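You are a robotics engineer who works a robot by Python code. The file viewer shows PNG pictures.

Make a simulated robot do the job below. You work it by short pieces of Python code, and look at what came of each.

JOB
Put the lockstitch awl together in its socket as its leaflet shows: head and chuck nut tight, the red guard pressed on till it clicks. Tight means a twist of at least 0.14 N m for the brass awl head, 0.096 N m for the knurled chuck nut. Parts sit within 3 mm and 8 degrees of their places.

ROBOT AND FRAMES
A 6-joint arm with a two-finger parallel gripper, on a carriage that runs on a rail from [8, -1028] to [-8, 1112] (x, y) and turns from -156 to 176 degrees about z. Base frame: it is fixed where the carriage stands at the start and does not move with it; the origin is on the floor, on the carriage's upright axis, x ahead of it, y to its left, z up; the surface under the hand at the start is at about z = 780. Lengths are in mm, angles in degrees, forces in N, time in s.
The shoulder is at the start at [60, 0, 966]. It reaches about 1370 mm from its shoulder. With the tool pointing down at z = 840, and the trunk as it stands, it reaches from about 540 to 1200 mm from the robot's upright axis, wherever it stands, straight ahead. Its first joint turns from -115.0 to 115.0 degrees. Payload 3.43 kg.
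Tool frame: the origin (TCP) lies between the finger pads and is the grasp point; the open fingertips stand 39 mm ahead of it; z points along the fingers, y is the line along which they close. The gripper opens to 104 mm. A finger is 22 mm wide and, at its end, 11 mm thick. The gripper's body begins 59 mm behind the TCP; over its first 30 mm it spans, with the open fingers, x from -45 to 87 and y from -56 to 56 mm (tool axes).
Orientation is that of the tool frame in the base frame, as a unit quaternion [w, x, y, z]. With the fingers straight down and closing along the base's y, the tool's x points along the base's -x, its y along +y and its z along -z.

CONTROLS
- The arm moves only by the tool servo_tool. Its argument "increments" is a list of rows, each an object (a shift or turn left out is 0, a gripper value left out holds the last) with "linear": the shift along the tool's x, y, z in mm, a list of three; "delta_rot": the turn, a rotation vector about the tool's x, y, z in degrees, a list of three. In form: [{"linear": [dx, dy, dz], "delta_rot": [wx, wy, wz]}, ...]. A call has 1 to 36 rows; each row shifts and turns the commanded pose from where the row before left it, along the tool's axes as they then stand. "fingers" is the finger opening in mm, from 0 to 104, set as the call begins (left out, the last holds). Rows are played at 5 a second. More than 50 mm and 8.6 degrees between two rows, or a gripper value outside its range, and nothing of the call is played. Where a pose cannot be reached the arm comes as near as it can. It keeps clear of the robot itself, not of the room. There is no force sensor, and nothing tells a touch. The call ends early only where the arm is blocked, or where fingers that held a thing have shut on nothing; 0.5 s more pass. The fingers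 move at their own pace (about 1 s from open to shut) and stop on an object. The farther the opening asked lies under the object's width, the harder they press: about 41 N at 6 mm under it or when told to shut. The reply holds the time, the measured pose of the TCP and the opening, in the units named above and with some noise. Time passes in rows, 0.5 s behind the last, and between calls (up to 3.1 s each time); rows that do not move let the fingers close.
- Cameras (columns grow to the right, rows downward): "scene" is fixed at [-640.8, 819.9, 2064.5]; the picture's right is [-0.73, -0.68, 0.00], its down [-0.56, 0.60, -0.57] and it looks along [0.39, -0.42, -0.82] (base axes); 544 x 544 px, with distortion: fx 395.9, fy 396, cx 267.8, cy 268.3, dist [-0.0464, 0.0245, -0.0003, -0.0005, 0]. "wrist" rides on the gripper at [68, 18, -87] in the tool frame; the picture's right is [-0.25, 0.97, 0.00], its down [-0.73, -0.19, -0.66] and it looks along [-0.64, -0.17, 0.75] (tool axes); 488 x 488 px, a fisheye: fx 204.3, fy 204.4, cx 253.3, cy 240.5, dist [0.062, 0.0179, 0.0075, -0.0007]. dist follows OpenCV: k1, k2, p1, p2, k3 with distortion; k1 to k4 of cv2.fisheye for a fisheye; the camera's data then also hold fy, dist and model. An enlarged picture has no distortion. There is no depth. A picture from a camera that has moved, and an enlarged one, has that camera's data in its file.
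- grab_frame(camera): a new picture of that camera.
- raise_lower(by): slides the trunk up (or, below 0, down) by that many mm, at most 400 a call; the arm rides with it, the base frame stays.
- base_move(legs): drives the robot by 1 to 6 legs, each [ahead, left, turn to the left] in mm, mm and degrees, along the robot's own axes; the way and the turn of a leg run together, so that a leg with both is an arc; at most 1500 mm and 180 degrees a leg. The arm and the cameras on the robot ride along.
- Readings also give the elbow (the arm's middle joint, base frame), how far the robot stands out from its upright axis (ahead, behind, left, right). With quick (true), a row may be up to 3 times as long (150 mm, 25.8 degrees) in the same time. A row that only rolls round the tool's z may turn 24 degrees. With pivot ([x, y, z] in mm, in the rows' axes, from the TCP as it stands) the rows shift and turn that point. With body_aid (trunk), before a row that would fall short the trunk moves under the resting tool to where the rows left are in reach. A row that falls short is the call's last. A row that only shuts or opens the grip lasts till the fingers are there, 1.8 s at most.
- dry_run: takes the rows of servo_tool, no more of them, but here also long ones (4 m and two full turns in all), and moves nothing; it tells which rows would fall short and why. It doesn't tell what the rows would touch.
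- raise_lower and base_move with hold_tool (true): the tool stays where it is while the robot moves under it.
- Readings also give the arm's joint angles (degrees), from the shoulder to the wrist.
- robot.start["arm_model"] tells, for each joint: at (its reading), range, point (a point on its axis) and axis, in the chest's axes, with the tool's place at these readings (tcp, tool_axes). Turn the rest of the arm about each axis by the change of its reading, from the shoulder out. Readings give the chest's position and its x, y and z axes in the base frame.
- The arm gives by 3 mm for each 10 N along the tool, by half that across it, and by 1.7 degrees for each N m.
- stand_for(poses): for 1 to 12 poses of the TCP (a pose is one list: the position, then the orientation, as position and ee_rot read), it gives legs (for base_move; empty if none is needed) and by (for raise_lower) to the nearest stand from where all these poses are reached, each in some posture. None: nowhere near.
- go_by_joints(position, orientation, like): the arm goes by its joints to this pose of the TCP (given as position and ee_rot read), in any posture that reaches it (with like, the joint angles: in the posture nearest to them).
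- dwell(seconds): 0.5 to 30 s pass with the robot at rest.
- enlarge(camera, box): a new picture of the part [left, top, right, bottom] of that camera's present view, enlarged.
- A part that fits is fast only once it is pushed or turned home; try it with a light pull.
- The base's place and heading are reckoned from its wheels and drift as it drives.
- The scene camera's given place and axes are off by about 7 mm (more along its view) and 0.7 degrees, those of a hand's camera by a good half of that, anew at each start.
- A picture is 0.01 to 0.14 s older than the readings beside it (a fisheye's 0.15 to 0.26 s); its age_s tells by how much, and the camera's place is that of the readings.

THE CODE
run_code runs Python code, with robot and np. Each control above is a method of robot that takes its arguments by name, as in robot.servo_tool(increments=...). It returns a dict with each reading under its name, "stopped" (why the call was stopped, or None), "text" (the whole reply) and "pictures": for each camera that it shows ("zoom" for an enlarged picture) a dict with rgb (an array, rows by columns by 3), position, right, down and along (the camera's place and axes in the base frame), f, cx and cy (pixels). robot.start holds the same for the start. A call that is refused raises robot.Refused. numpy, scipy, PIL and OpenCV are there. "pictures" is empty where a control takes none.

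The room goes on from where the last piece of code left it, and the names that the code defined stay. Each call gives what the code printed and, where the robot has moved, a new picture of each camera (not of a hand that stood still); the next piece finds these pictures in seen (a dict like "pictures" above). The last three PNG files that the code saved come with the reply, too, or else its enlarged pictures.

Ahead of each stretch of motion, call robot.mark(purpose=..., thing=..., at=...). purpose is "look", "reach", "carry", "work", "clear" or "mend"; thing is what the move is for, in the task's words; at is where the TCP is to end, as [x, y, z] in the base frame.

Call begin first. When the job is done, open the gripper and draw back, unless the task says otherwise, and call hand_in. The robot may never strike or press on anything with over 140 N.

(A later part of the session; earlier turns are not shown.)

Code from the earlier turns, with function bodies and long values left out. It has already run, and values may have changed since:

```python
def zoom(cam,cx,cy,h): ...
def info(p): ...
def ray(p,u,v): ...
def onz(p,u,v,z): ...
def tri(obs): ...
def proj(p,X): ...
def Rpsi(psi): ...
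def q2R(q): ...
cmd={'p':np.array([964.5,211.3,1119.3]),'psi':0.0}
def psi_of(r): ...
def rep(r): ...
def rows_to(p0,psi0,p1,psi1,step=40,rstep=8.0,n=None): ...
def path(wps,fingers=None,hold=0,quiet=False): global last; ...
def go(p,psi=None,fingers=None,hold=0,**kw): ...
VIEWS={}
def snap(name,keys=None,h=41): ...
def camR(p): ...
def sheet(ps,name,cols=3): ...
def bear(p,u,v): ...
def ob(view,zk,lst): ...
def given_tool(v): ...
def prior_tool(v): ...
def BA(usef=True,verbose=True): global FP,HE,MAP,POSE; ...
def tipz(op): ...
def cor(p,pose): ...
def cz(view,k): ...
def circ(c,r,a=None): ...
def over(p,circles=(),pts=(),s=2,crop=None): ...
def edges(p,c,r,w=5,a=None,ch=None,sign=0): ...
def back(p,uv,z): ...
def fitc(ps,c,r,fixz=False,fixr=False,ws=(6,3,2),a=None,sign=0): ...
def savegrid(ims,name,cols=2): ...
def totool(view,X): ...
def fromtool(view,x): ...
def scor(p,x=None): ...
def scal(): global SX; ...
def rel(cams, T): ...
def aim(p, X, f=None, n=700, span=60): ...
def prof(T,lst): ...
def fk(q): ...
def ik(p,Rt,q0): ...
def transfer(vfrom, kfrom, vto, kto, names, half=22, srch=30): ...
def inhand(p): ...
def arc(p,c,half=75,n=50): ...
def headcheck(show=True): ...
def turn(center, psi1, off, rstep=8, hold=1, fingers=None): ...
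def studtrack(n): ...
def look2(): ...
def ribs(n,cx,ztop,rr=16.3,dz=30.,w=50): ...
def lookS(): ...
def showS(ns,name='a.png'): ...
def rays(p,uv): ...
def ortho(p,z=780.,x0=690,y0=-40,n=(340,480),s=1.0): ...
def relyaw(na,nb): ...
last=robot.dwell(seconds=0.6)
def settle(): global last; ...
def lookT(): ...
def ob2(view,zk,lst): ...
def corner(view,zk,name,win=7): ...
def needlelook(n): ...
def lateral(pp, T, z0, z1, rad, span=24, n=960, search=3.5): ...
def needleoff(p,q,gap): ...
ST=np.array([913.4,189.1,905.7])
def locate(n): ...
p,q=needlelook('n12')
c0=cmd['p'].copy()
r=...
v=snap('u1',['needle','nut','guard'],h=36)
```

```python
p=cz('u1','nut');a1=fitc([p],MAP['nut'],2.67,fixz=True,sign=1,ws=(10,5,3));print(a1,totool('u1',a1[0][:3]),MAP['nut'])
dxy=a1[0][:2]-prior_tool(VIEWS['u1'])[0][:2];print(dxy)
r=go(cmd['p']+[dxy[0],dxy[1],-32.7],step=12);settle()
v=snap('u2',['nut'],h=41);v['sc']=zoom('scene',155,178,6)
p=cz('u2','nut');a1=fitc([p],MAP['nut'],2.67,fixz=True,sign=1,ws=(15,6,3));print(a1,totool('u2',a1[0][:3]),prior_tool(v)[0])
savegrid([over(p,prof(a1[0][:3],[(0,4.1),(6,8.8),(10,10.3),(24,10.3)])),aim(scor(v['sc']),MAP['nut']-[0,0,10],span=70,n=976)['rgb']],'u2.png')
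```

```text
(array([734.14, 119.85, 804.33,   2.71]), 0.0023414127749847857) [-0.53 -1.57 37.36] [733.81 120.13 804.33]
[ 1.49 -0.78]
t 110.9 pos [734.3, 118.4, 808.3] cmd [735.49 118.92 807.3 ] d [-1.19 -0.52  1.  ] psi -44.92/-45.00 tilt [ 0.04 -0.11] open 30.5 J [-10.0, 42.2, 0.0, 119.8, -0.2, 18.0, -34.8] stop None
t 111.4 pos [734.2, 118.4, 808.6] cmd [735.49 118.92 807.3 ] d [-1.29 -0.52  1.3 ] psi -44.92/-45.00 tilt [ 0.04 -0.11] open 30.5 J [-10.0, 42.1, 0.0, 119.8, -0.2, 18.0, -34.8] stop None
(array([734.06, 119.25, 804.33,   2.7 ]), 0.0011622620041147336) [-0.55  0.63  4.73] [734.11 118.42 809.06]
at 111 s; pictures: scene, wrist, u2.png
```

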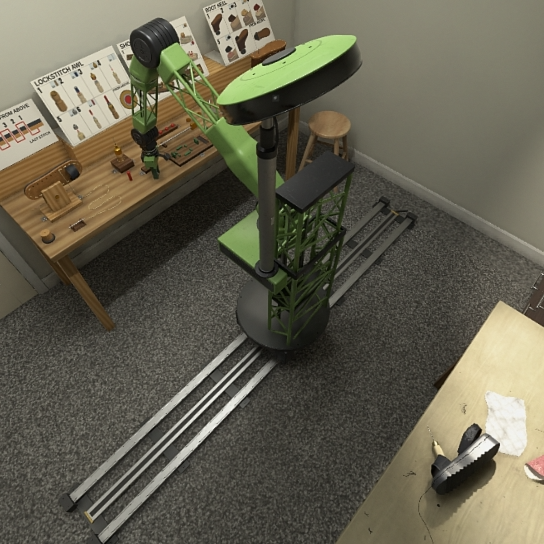

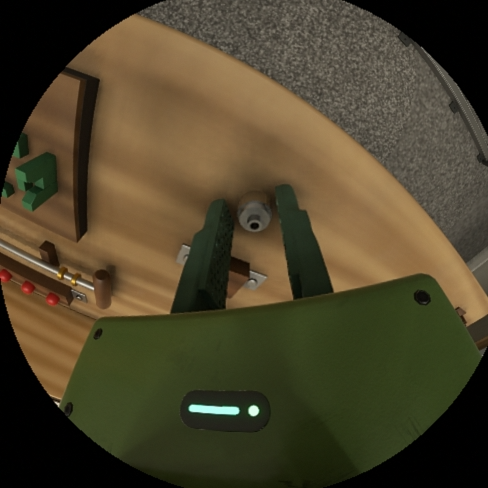

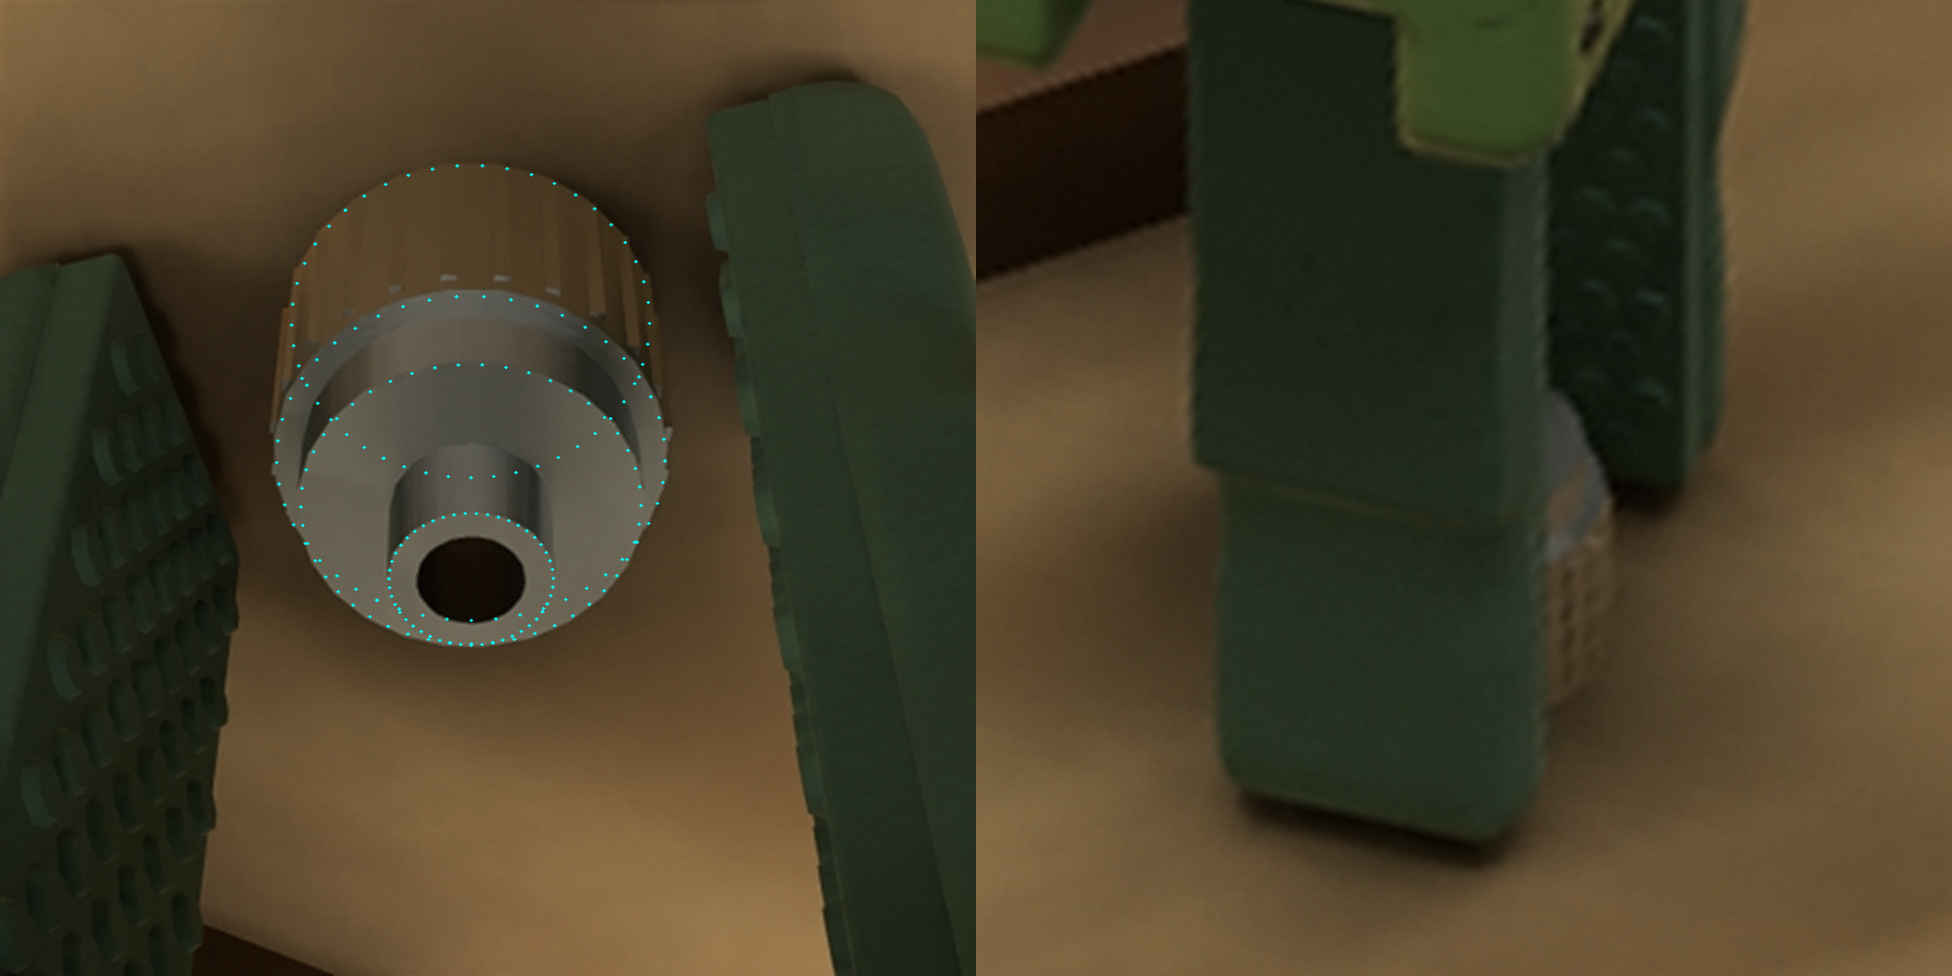

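```python
r=go(cmd['p'],fingers=15.5);settle()
def nutinhand(n,z=-4.7):
    ph=inhand(VIEWS[n]['z']['c']);a1=fitc([ph],[-0.5,0,z],2.69,fixz=True,sign=1,ws=(15,6,3));print('nut in hand',a1);return a1[0]
v=snap('u3',[],h=41);v['z']['c']=zoom('wrist',253,205,41);NI=nutinhand('u3')
assert 19.5<last['opening']<22.5
robot.mark(purpose='carry',thing='knurled chuck nut',at=[914,189,930])
c0=cmd['p'].copy()
r=path([(c0+[0,0,22],-45,{'step':12}),([755,127,885],-69),([865,170,990],-141),([914.4,188.8,996],-178),([914.4,188.8,984],-178,{'step':12})]);settle()
TIP=ST+[0,0,47.6]
def nutlook(n,zc):
    v=snap(n,[],h=36);v['z']['c']=zoom('wrist',253,205,41);v['z']['d']=zoom('wrist',253,170,41);u=proj(scor(robot.start['pictures']['scene']),[913.4,189.1,zc]);v['sc']=zoom('scene',u[0],u[1],6)
    return cz(n,'c'),scor(v['sc'])
p,q=nutlook('u4',950);NI=nutinhand('u4');T=fromtool('u4',[NI[0],-NI[1],28.7]);print(T)
savegrid([over(cz('u4','d'),[(T,10.3),(ST,5.74)],[TIP]),over(aim(q,TIP-[0,0,10],span=80,n=976),[(T,10.3),(ST,5.74)],[TIP],s=1)],'u4.png')
```

```text
t 112.5 pos [734.2, 118.4, 808.5] cmd [735.49 118.92 807.3 ] d [-1.29 -0.52  1.2 ] psi -44.92/-45.00 tilt [ 0.04 -0.11] open 20.2 J [-10.0, 42.1, 0.0, 119.8, -0.2, 18.0, -34.8] stop None
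t 113.0 pos [734.2, 118.4, 808.5] cmd [735.49 118.92 807.3 ] d [-1.29 -0.52  1.2 ] psi -44.92/-45.00 tilt [ 0.04 -0.11] open 20.2 J [-10.0, 42.1, 0.0, 119.8, -0.2, 18.0, -34.8] stop None
nut in hand (array([-0.81,  0.06, -4.7 ,  2.7 ]), 0.0013744200513403637)
t 117.6 pos [915.2, 189.0, 986.7] cmd [914.4 188.8 984. ] d [0.8 0.2 2.7] psi -177.82/-178.00 tilt [ 0.11 -0.  ] open 20.2 J [-12.5, 41.2, 0.0, 87.9, -0.1, 50.8, -165.3] stop None
t 118.1 pos [915.1, 189.0, 987.1] cmd [914.4 188.8 984. ] d [0.7 0.2 3.1] psi -177.82/-178.00 tilt [ 0.11 -0.  ] open 20.2 J [-12.5, 41.2, 0.0, 87.9, -0.1, 50.8, -165.3] stop None
nut in hand (array([-0.81,  0.05, -4.7 ,  2.71]), 0.0017572723472045748)
[914.55 189.3  958.28]
at 118 s; pictures: scene, wrist, u4.png
```

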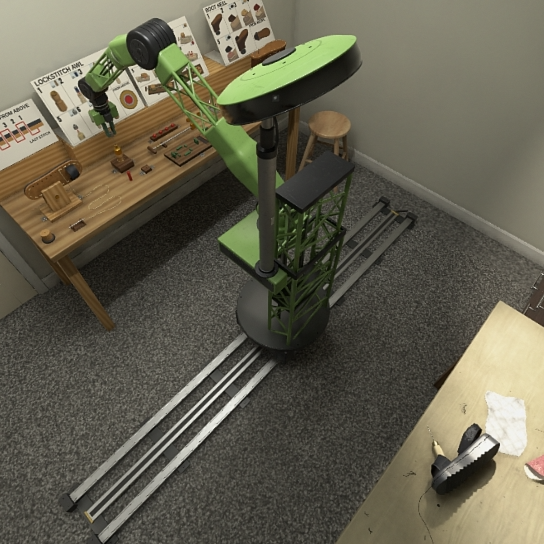

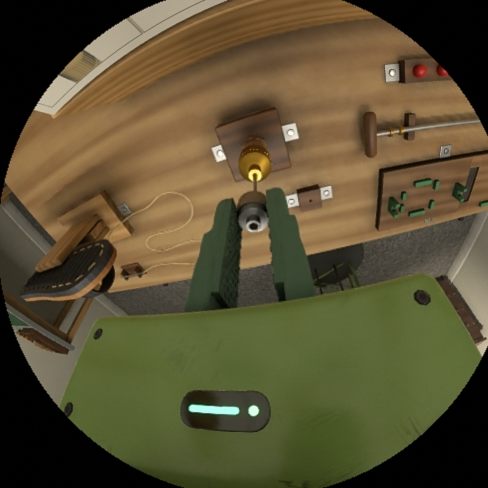

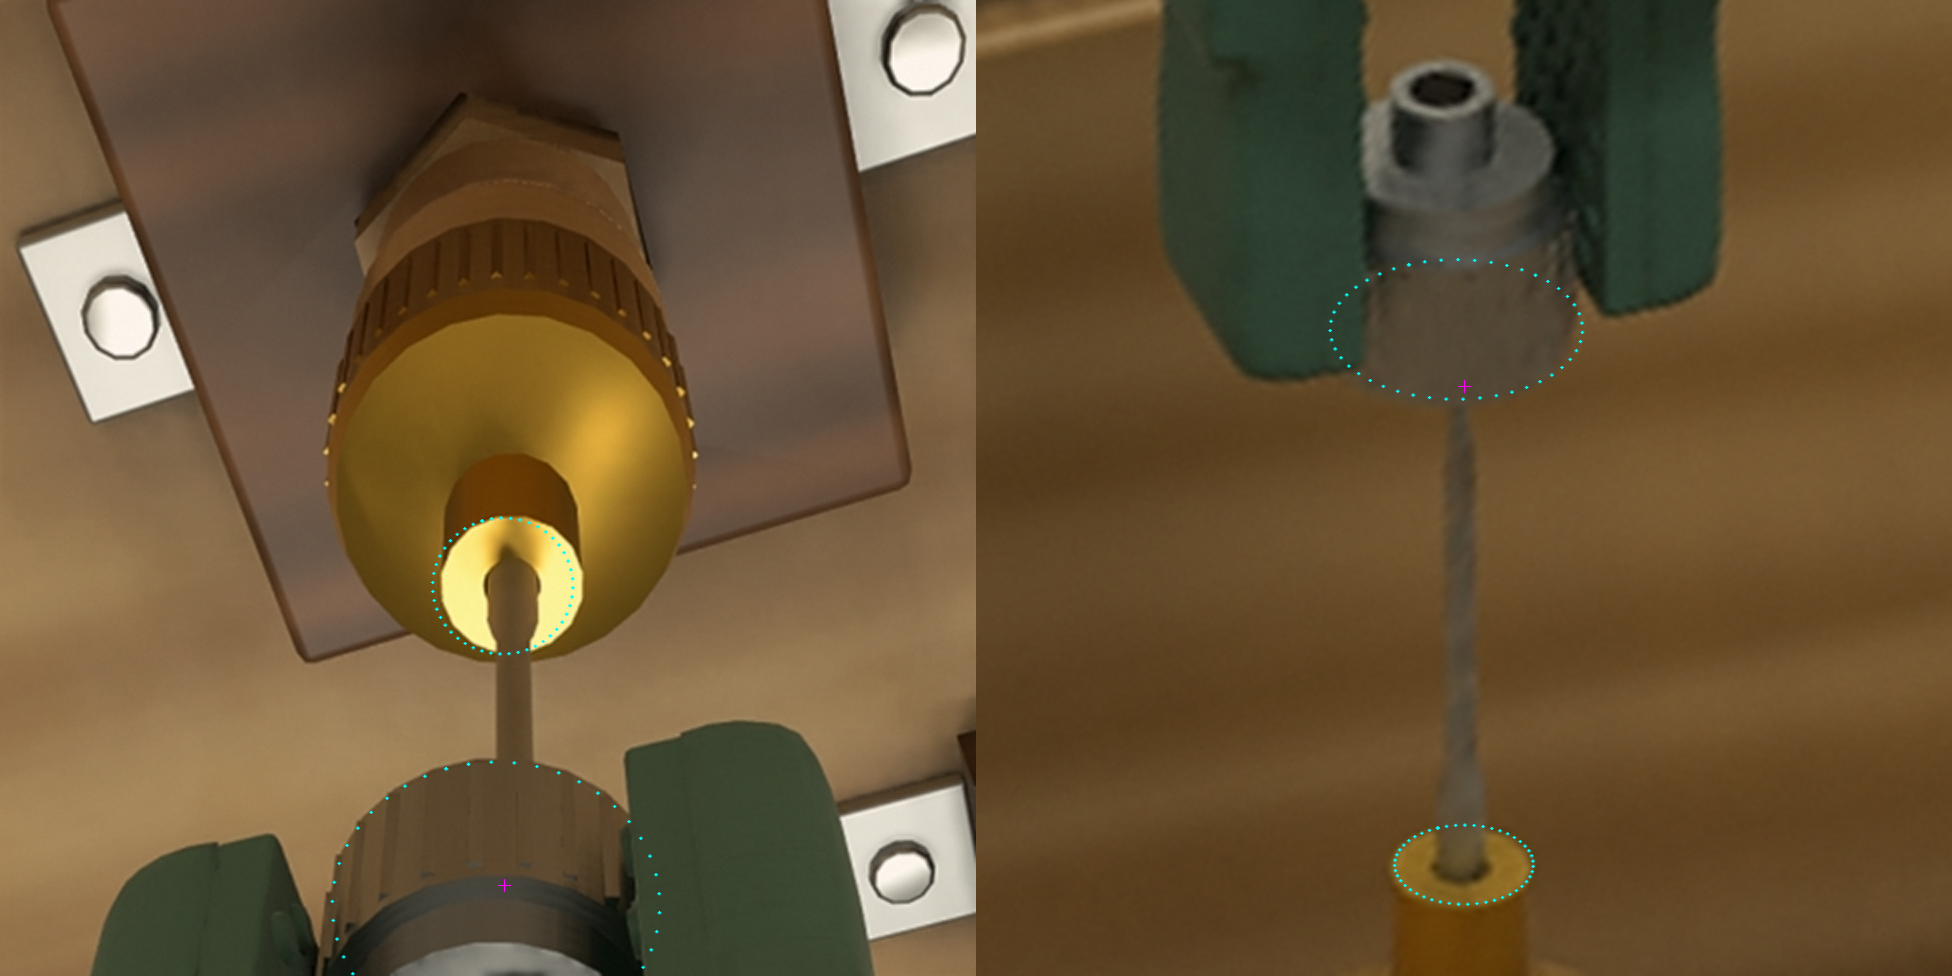

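```python
c0=cmd['p'].copy()
r=path([(c0+[-1.15,-1.0,-6],None),(c0+[-1.15,-1.0,-24],None,{'step':6})])
if r['position'][2]-cmd['p'][2]<4.5:
    r=go(c0+[-1.15,-1.0,-33],step=5)
settle()
def nutoff(n,p,q):
    NI=nutinhand(n);T=fromtool(n,[NI[0],-NI[1],4.7]);cams=[]
    for pp,ws in [(p,(15,6,3)),(q,(5,3,2))]:
        t=fitc([pp],ST,5.74,fixz=True,fixr=True,ws=ws,a=arc(pp,ST,100,70))[0][:3]
        hh=fitc([pp],T,2.69,fixz=True,fixr=True,sign=1,ws=ws,a=arc(pp,T,130,70))[0][:3];cams.append((pp['position'],t,hh));print(t,hh)
    d=rel(cams,ST);print('nut top - stud',d);return d[0],cams
p,q=nutlook('u5',935);d,cams=nutoff('u5',p,q)
savegrid([over(p,[(cams[0][1],5.74),(cams[0][2],2.69)]),over(aim(q,ST+[0,0,20],span=80,n=976),[(cams[1][1],5.74),(cams[1][2],2.69)],s=1)],'u5.png')
```

```text
t 119.3 pos [916.2, 187.0, 963.2] cmd [913.25 187.8  960.  ] d [ 2.95 -0.8   3.2 ] psi -177.82/-178.00 tilt [ 0.11 -0.  ] open 20.2 J [-12.3, 42.2, 0.0, 88.9, 0.0, 48.7, -165.4] stop None
t 119.9 pos [914.0, 187.7, 955.5] cmd [913.25 187.8  951.  ] d [ 0.75 -0.1   4.5 ] psi -177.82/-178.00 tilt [ 0.11 -0.  ] open 20.2 J [-12.4, 42.6, 0.0, 89.6, -0.1, 47.7, -165.3] stop None
t 120.4 pos [914.1, 187.6, 955.9] cmd [913.25 187.8  951.  ] d [ 0.85 -0.2   4.9 ] psi -177.82/-178.00 tilt [ 0.11 -0.  ] open 20.2 J [-12.4, 42.6, 0.0, 89.6, -0.1, 47.7, -165.3] stop None
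nut in hand (array([-0.81,  0.05, -4.7 ,  2.7 ]), 0.0029492196274776283)
[914.12 189.25 905.7 ] [912.86 188.55 949.56]
[912.91 189.5  905.7 ] [912.37 188.58 949.56]
nut top - stud (array([-1.04, -0.74, 44.23]), [0.03, 0.03])
at 120 s; pictures: scene, wrist, u5.png
```

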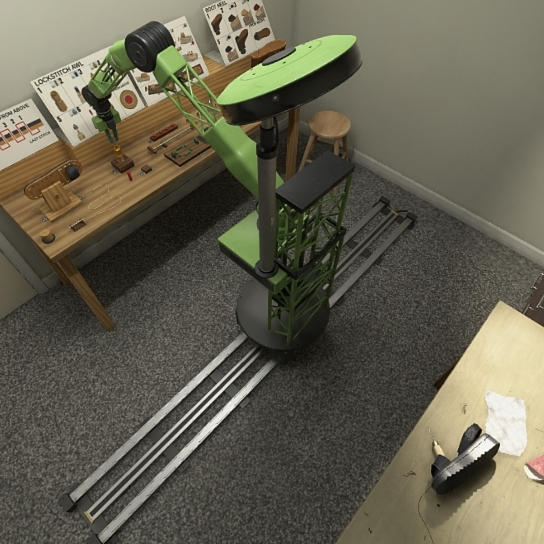

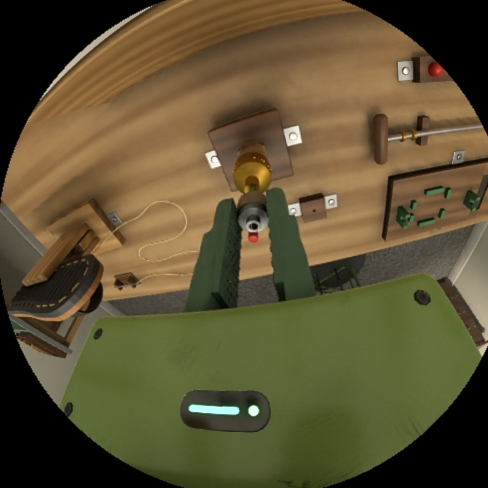

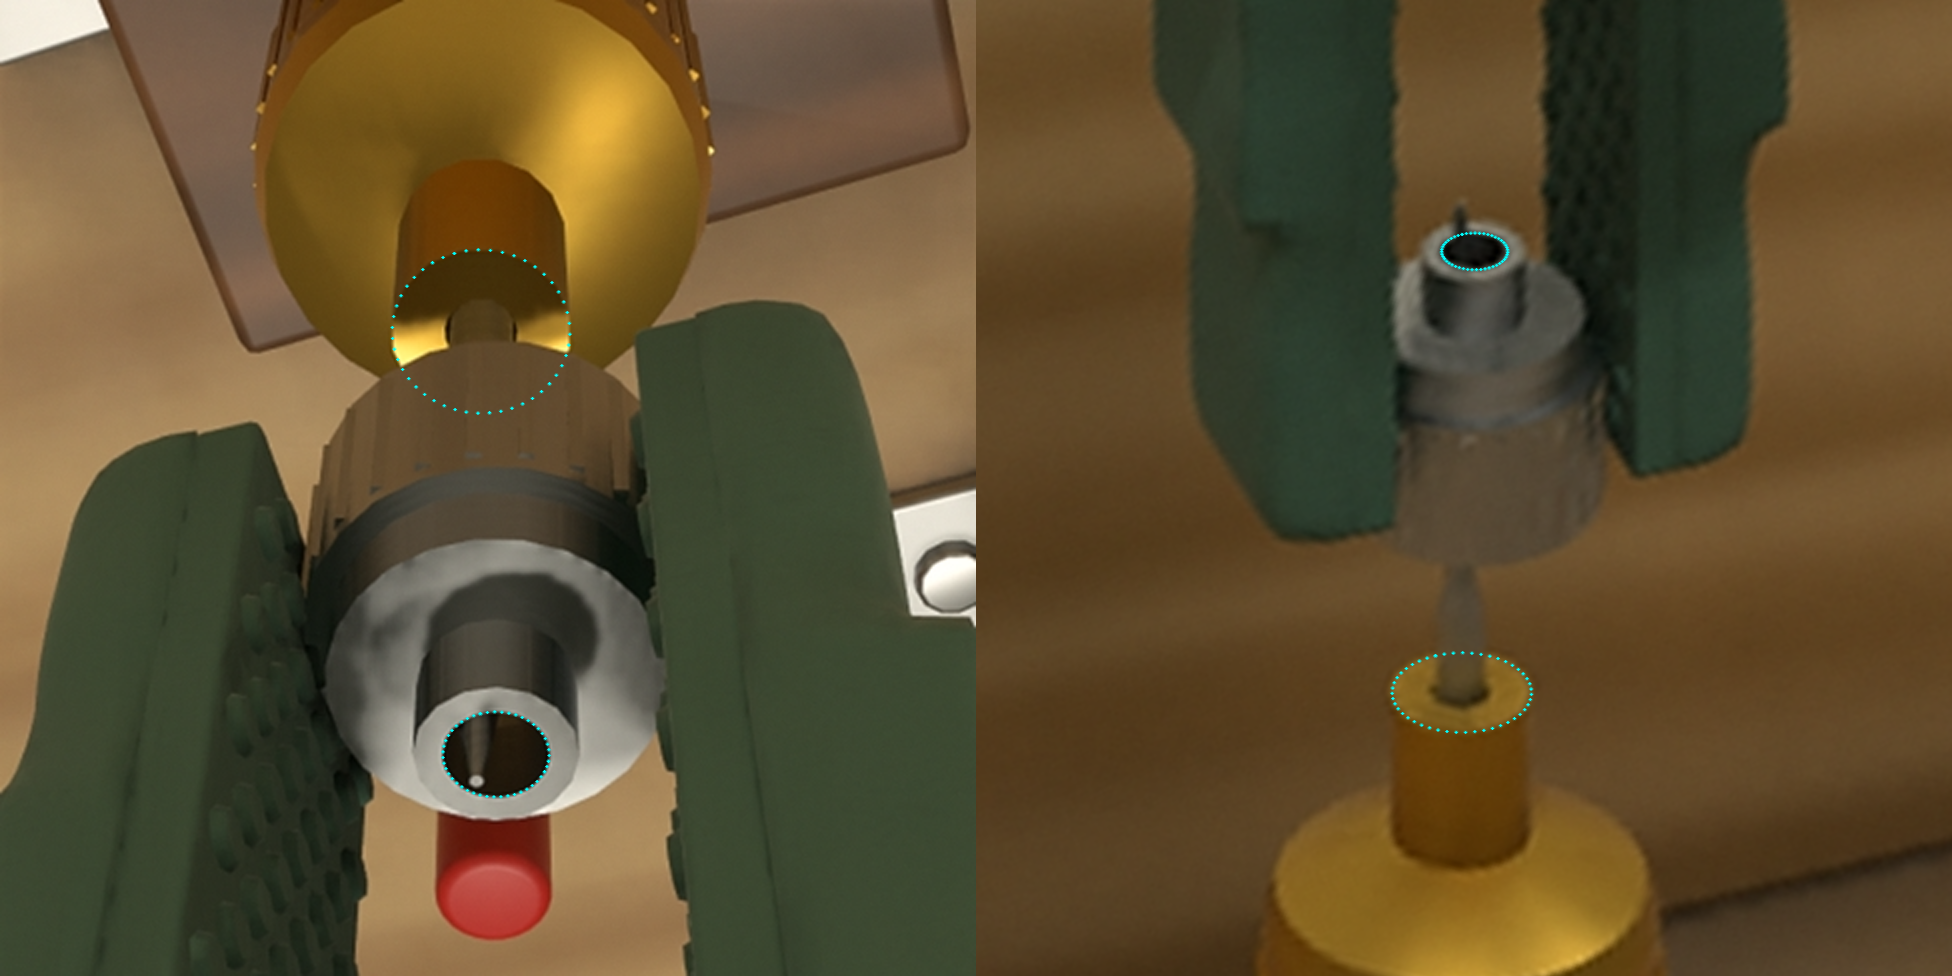

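```python
c0=cmd['p'].copy()
r=path([(c0+[0.6,0.6,-6],None),(c0+[0.6,0.6,-18],None,{'step':6})]);settle()
def nutoff2(n,p,q,show=True):
    NI=nutinhand(n,NZ);T=fromtool(n,[NI[0],-NI[1],-NZ]);cams=[]
    C=ST-[0,0,20]
    for pp,ws in [(p,(15,6,3)),(q,(5,3,2))]:
        t=fitc([pp],C,15.0,fixz=True,fixr=True,ws=ws,a=arc(pp,ST,70,70),sign=-1)[0][:3]
        hh=fitc([pp],T,2.69,fixz=True,fixr=True,sign=1,ws=ws,a=arc(pp,T,110,70))[0][:3];cams.append((pp['position'],t,hh));print(t,hh)
    d=rel(cams,C);print('nut bottom - stud top',d[0]-[0,0,44],d[1])
    if show: savegrid([over(p,[(cams[0][1],15),(cams[0][2],2.69)]),over(aim(q,ST+[0,0,15],span=80,n=976),[(cams[1][1],15),(cams[1][2],2.69)],s=1)],n+'.png')
    return d[0]-[0,0,44]
NZ=-4.7
p,q=nutlook('u6',925);d=nutoff2('u6',p,q)
```

```text
t 121.4 pos [914.3, 188.2, 936.9] cmd [913.85 188.4  933.  ] d [ 0.45 -0.2   3.9 ] psi -177.82/-178.00 tilt [ 0.11 -0.  ] open 20.2 J [-12.4, 43.5, 0.0, 90.0, -0.1, 46.3, -165.3] stop None
t 121.9 pos [914.2, 188.2, 937.0] cmd [913.85 188.4  933.  ] d [ 0.35 -0.2   4.  ] psi -177.82/-178.00 tilt [ 0.11 -0.  ] open 20.2 J [-12.4, 43.5, 0.0, 90.0, -0.1, 46.3, -165.3] stop None
nut in hand (array([-0.82,  0.06, -4.7 ,  2.71]), 0.0058990847771343)
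[913.09 188.76 885.7 ] [913.03 188.79 932.87]
[913.64 189.22 885.7 ] [912.54 189.62 932.87]
nut bottom - stud top [-0.41  0.12  2.65] [0.0, 0.0]
at 122 s; pictures: scene, wrist, u6.png
```

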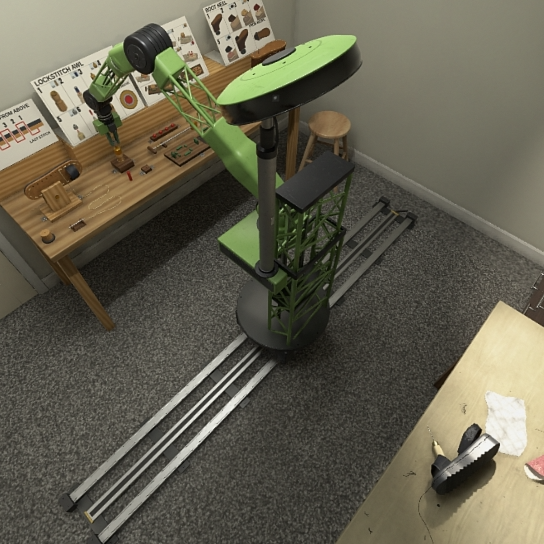

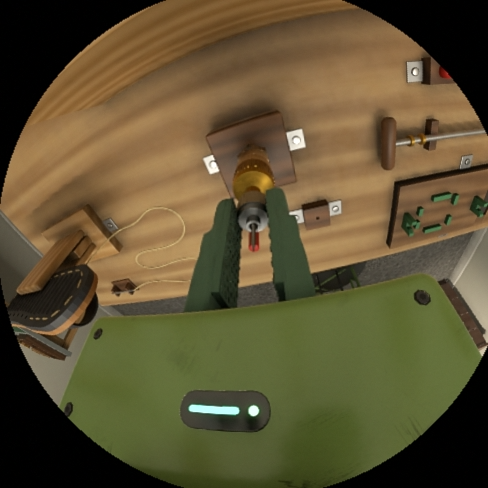

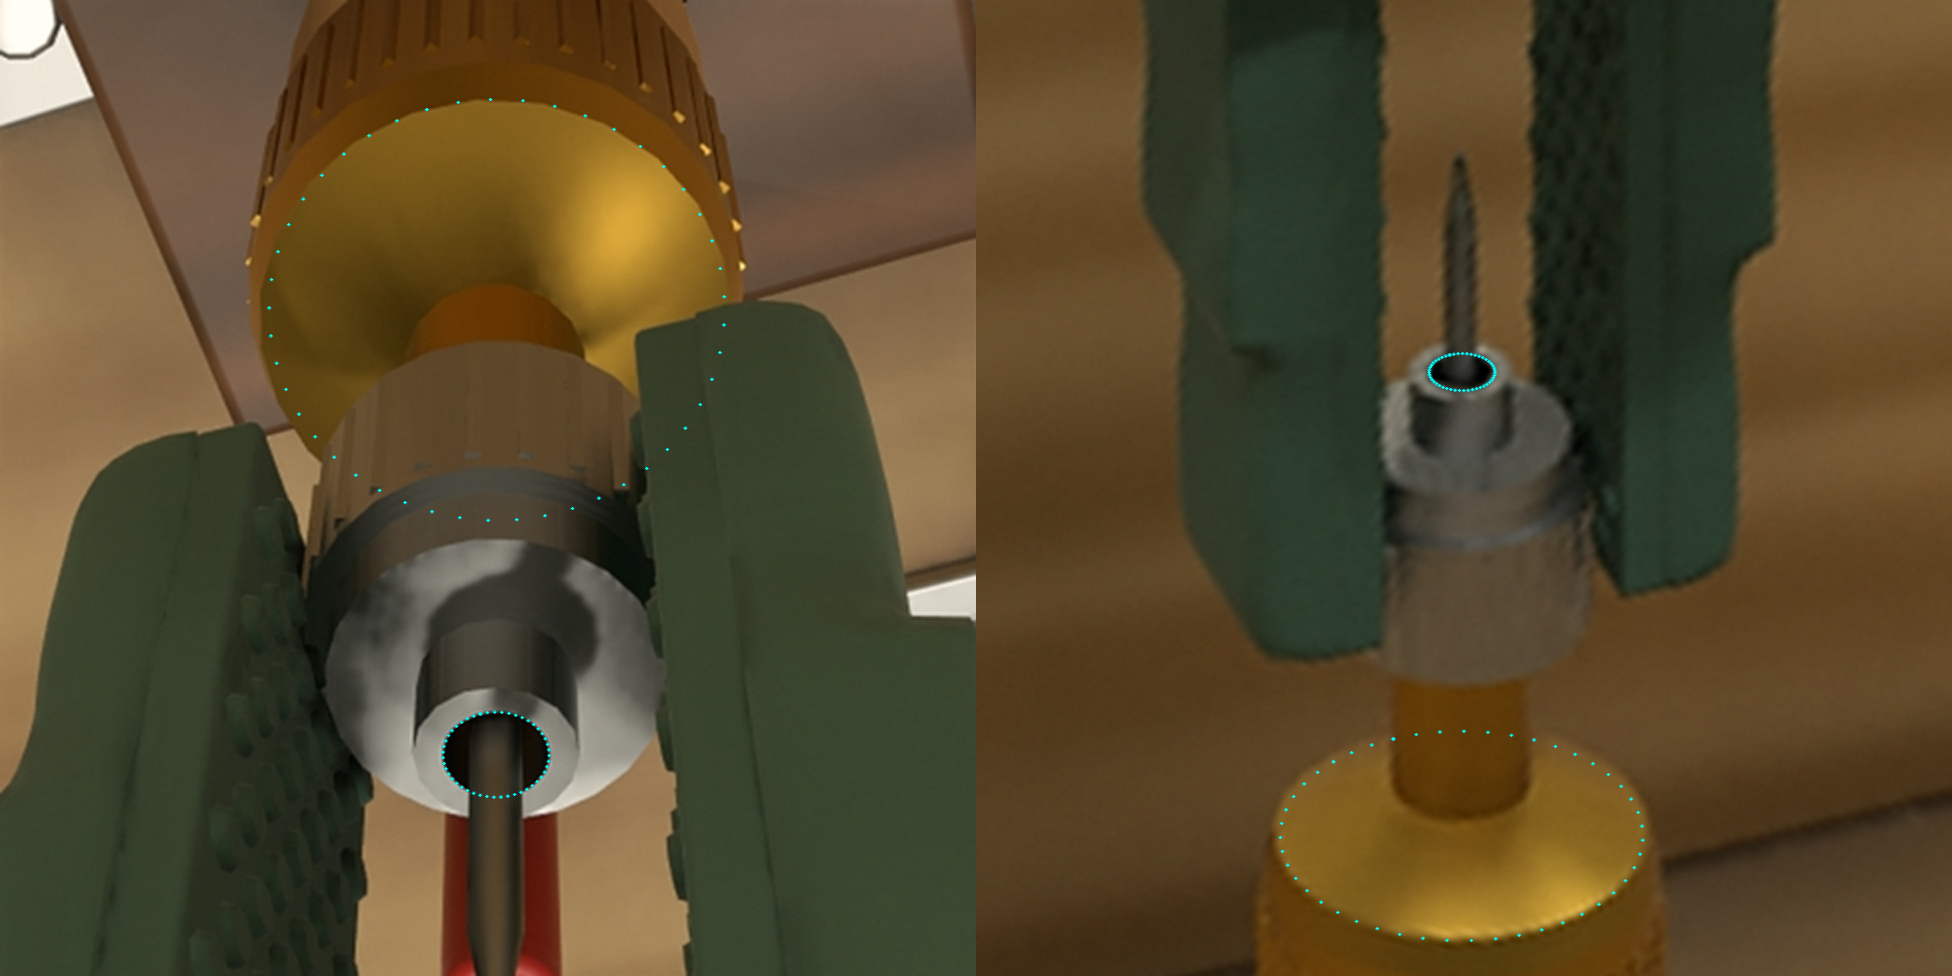

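```python
r=go(cmd['p']+[0.2,0,-6.5],step=2.5);settle()
p,q=nutlook('u7',925);d=nutoff2('u7',p,q)
if d[2]<-2.8:
    r=go(cmd['p']+[-0.5*d[0],-0.5*d[1],-5],step=2.5);settle()
    p,q=nutlook('u8',925);d=nutoff2('u8',p,q)
```

```text
t 122.9 pos [916.1, 187.9, 929.4] cmd [914.05 188.4  926.5 ] d [ 2.05 -0.5   2.9 ] psi -177.82/-178.00 tilt [ 0.11 -0.  ] open 20.2 J [-12.4, 43.9, 0.0, 90.2, -0.1, 45.7, -165.3] stop None
t 123.4 pos [916.1, 187.8, 929.5] cmd [914.05 188.4  926.5 ] d [ 2.05 -0.6   3.  ] psi -177.82/-178.00 tilt [ 0.11 -0.  ] open 20.2 J [-12.4, 43.9, 0.0, 90.2, -0.1, 45.7, -165.3] stop None
nut in hand (array([-0.81,  0.06, -4.7 ,  2.7 ]), 0.005586868167772874)
[914.8  188.39 885.7 ] [914.95 187.96 925.18]
[913.64 189.23 885.7 ] [913.05 189.08 925.18]
nut bottom - stud top [-0.2  -0.32 -4.81] [0.01, 0.01]
t 124.1 pos [913.4, 187.7, 925.2] cmd [914.15 188.56 921.5 ] d [-0.75 -0.86  3.7 ] psi -177.71/-178.00 tilt [0.12 0.23] open 20.2 J [-12.4, 44.1, 0.0, 90.3, 0.2, 45.5, -165.5] stop None
t 124.8 pos [913.5, 187.6, 925.2] cmd [914.15 188.56 921.5 ] d [-0.65 -0.96  3.7 ] psi -177.71/-178.00 tilt [0.   0.23] open 20.2 J [-12.4, 44.1, 0.0, 90.3, 0.2, 45.5, -165.6] stop None
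nut in hand (array([-0.73, -0.01, -4.7 ,  2.69]), 0.009546168221928442)
[913.34 188.27 885.7 ] [912.95 188.41 920.82]
[913.87 188.76 885.7 ] [914.28 188.72 920.82]
nut bottom - stud top [-0.12  0.11 -8.51] [0.05, 0.05]
at 125 s; pictures: scene, wrist, u7.png, u8.png
```

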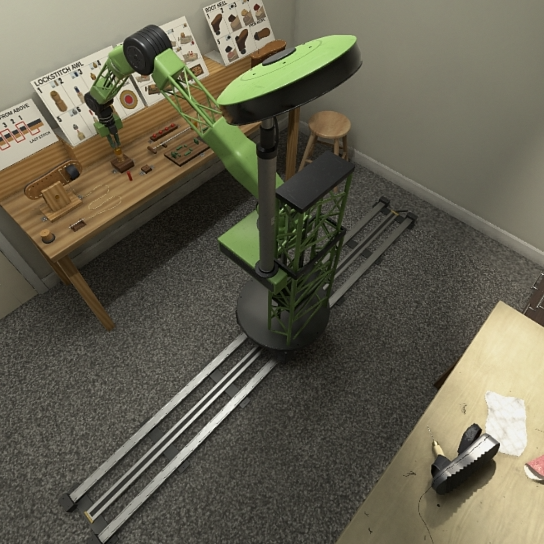

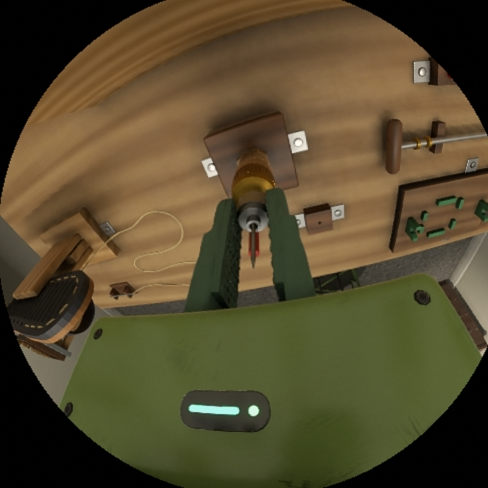

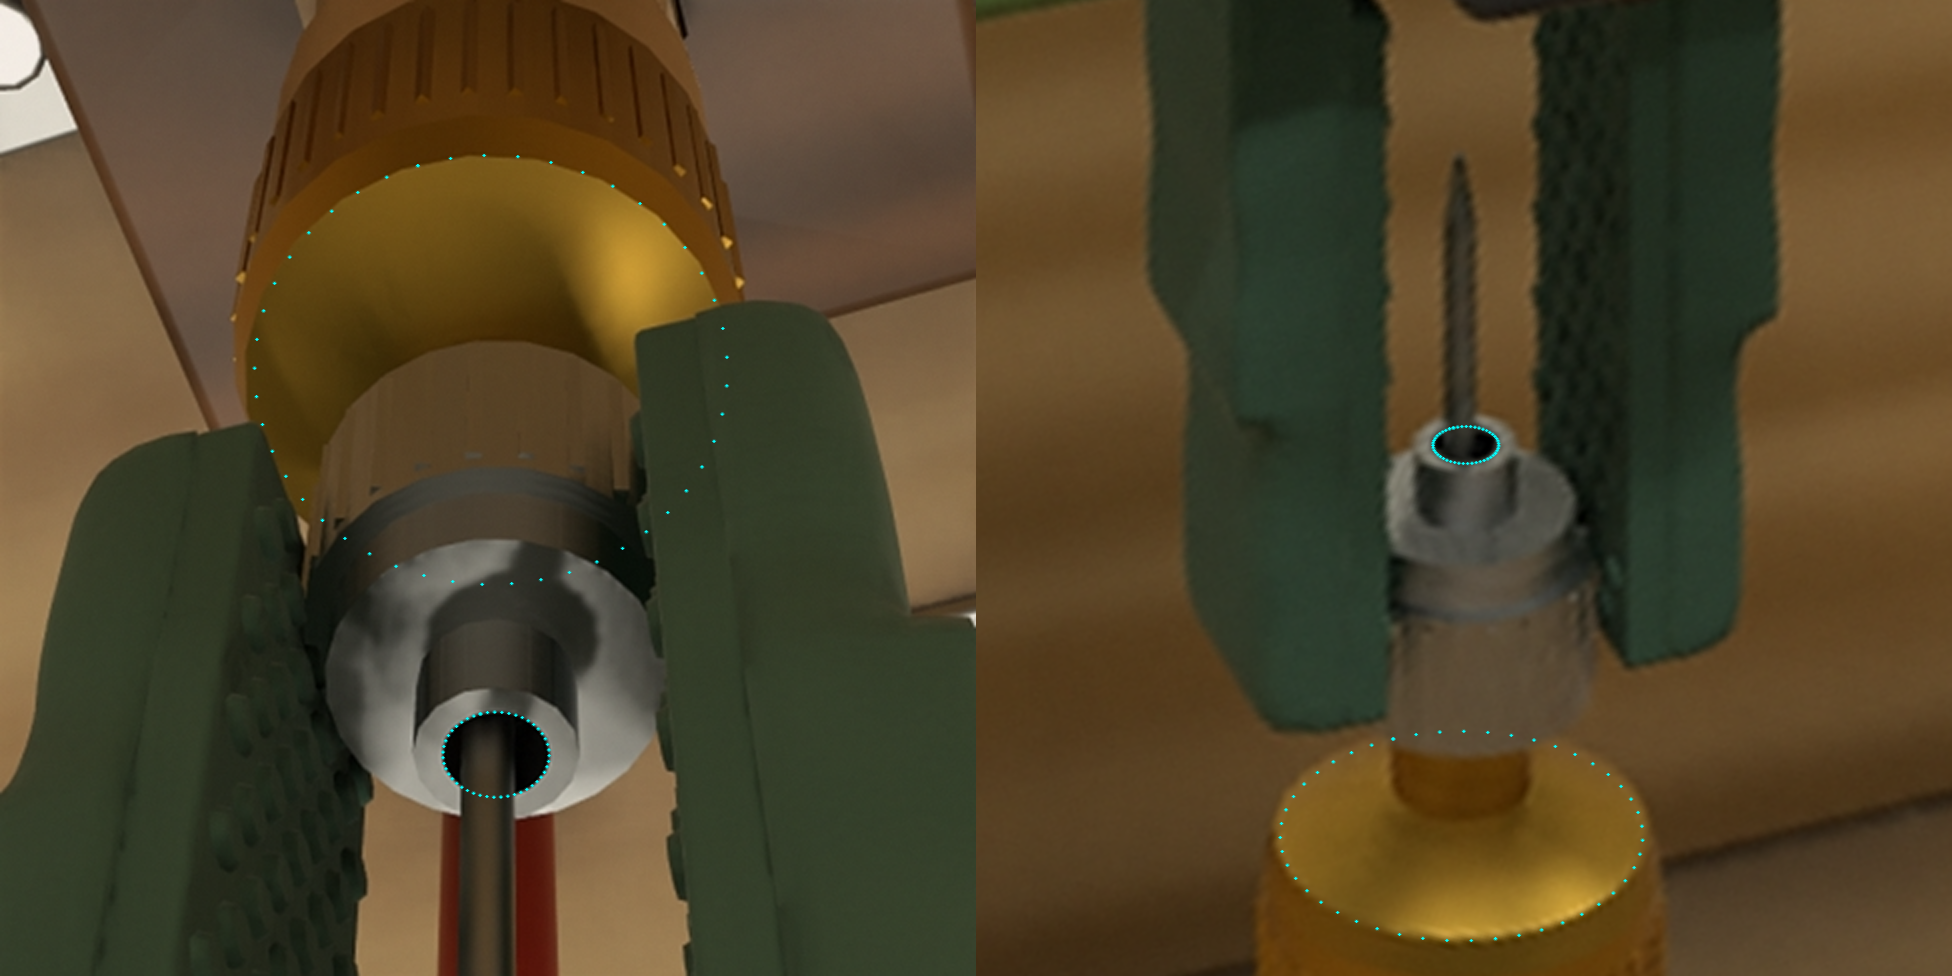

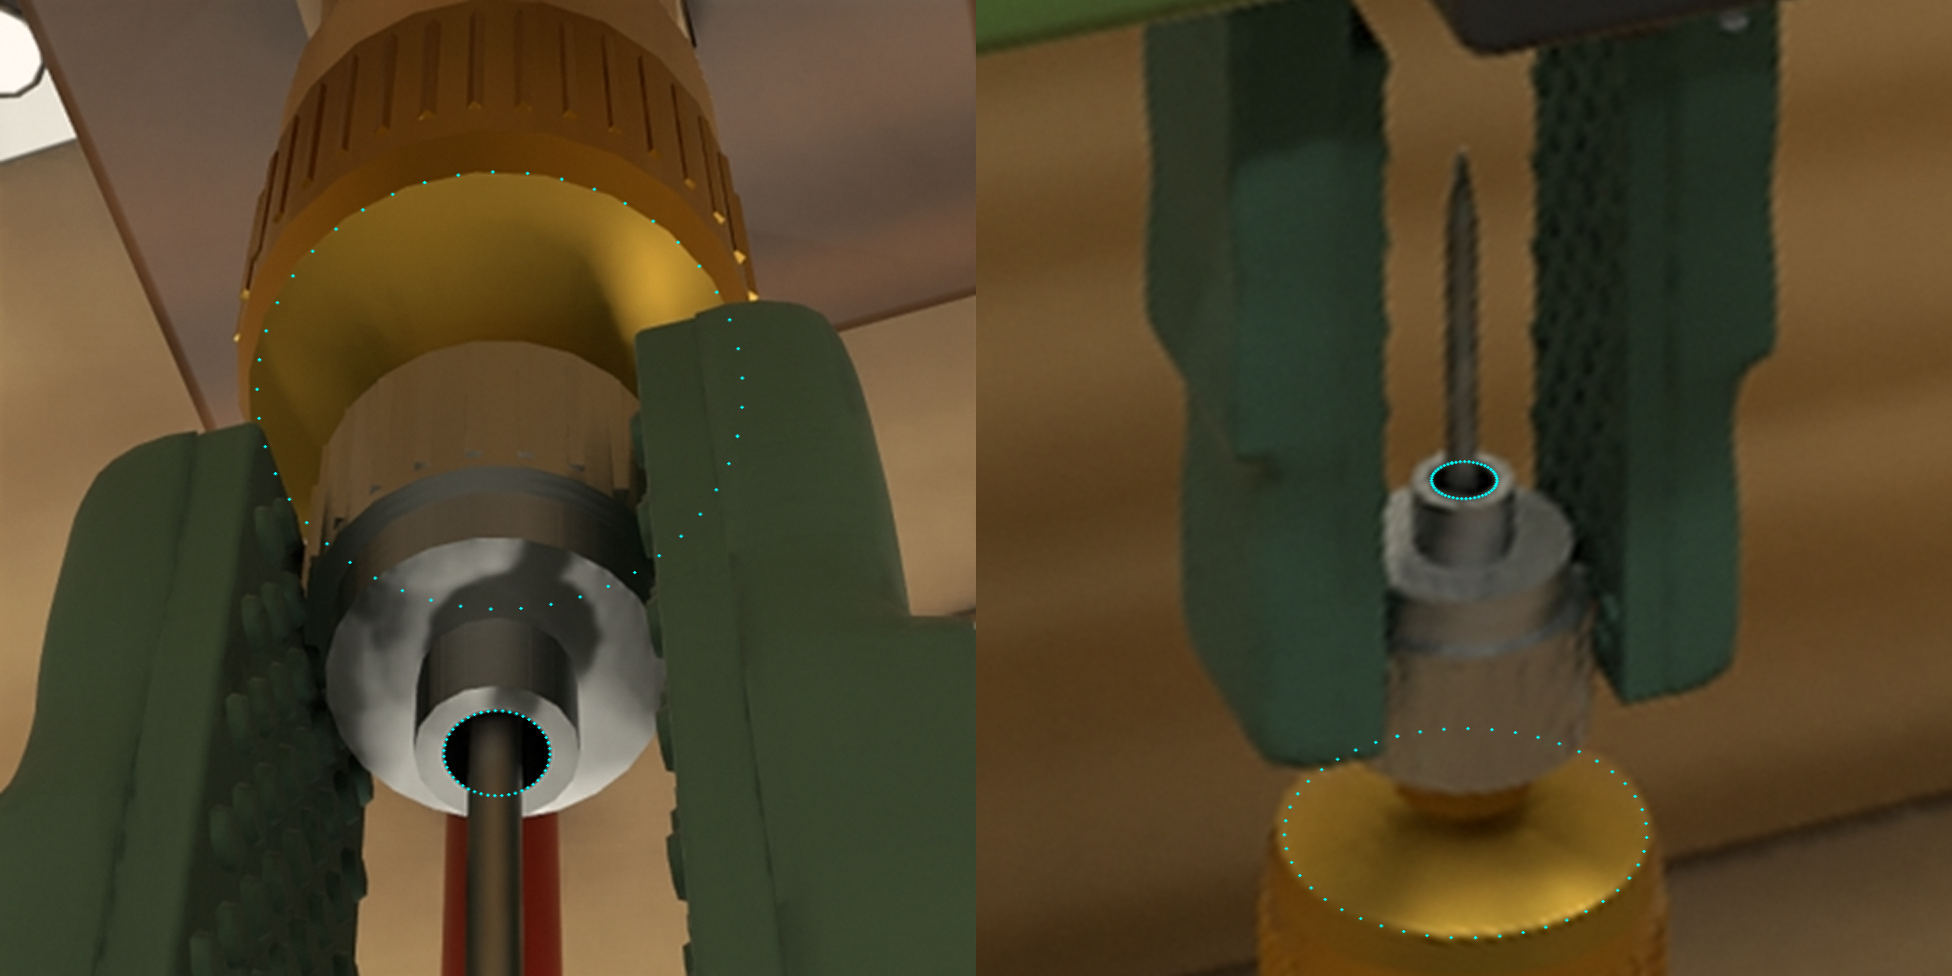

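```python
robot.mark(purpose='work',thing='knurled chuck nut',at=[913,189,921])
un=[9]
def lookN():
    n='u%d'%un[0];un[0]+=1;nutlook(n,915);return n
def showN(ns,name):
    savegrid([over(VIEWS[n]['z']['c'],s=2)[230:830,190:790] for n in ns]+[aim(scor(VIEWS[n]['sc']),ST+[0,0,-3],span=50,n=600)['rgb'] for n in ns],name,len(ns))
NC=np.array([913.3,188.5]);ns=['u8']
for ps,z in [(-67,920.3),(44,919.8),(155,919.3)]:
    r=turn([*NC,z],ps,[-0.75,0],rstep=8.55)
    ns.append(lookN())
    if cmd['psi']-psi_of(r)>0.4 or r['stopped']: break
showN(ns,'nut1.png')
```

```text
t 127.8 pos [914.3, 187.2, 925.1] cmd [913.01 187.81 920.3 ] d [ 1.29 -0.61  4.8 ] psi -67.00/-67.00 tilt [-0.03 -0.16] open 20.2 J [-12.4, 44.1, 0.0, 90.4, -0.2, 45.5, -54.4] stop None
t 130.7 pos [911.8, 189.3, 926.0] cmd [912.76 189.02 919.8 ] d [-0.96  0.28  6.2 ] psi 44.05/44.00 tilt [ 0.21 -0.09] open 20.2 J [-12.5, 44.1, 0.0, 90.5, -0.2, 45.3, 56.7] stop None
t 133.6 pos [914.7, 189.6, 925.3] cmd [913.98 188.82 919.3 ] d [0.72 0.78 6.  ] psi 155.04/155.00 tilt [-0.22 -0.05] open 20.2 J [-12.4, 44.3, 0.0, 90.1, 0.0, 45.8, 167.5] stop None
at 134 s; pictures: scene, wrist
```

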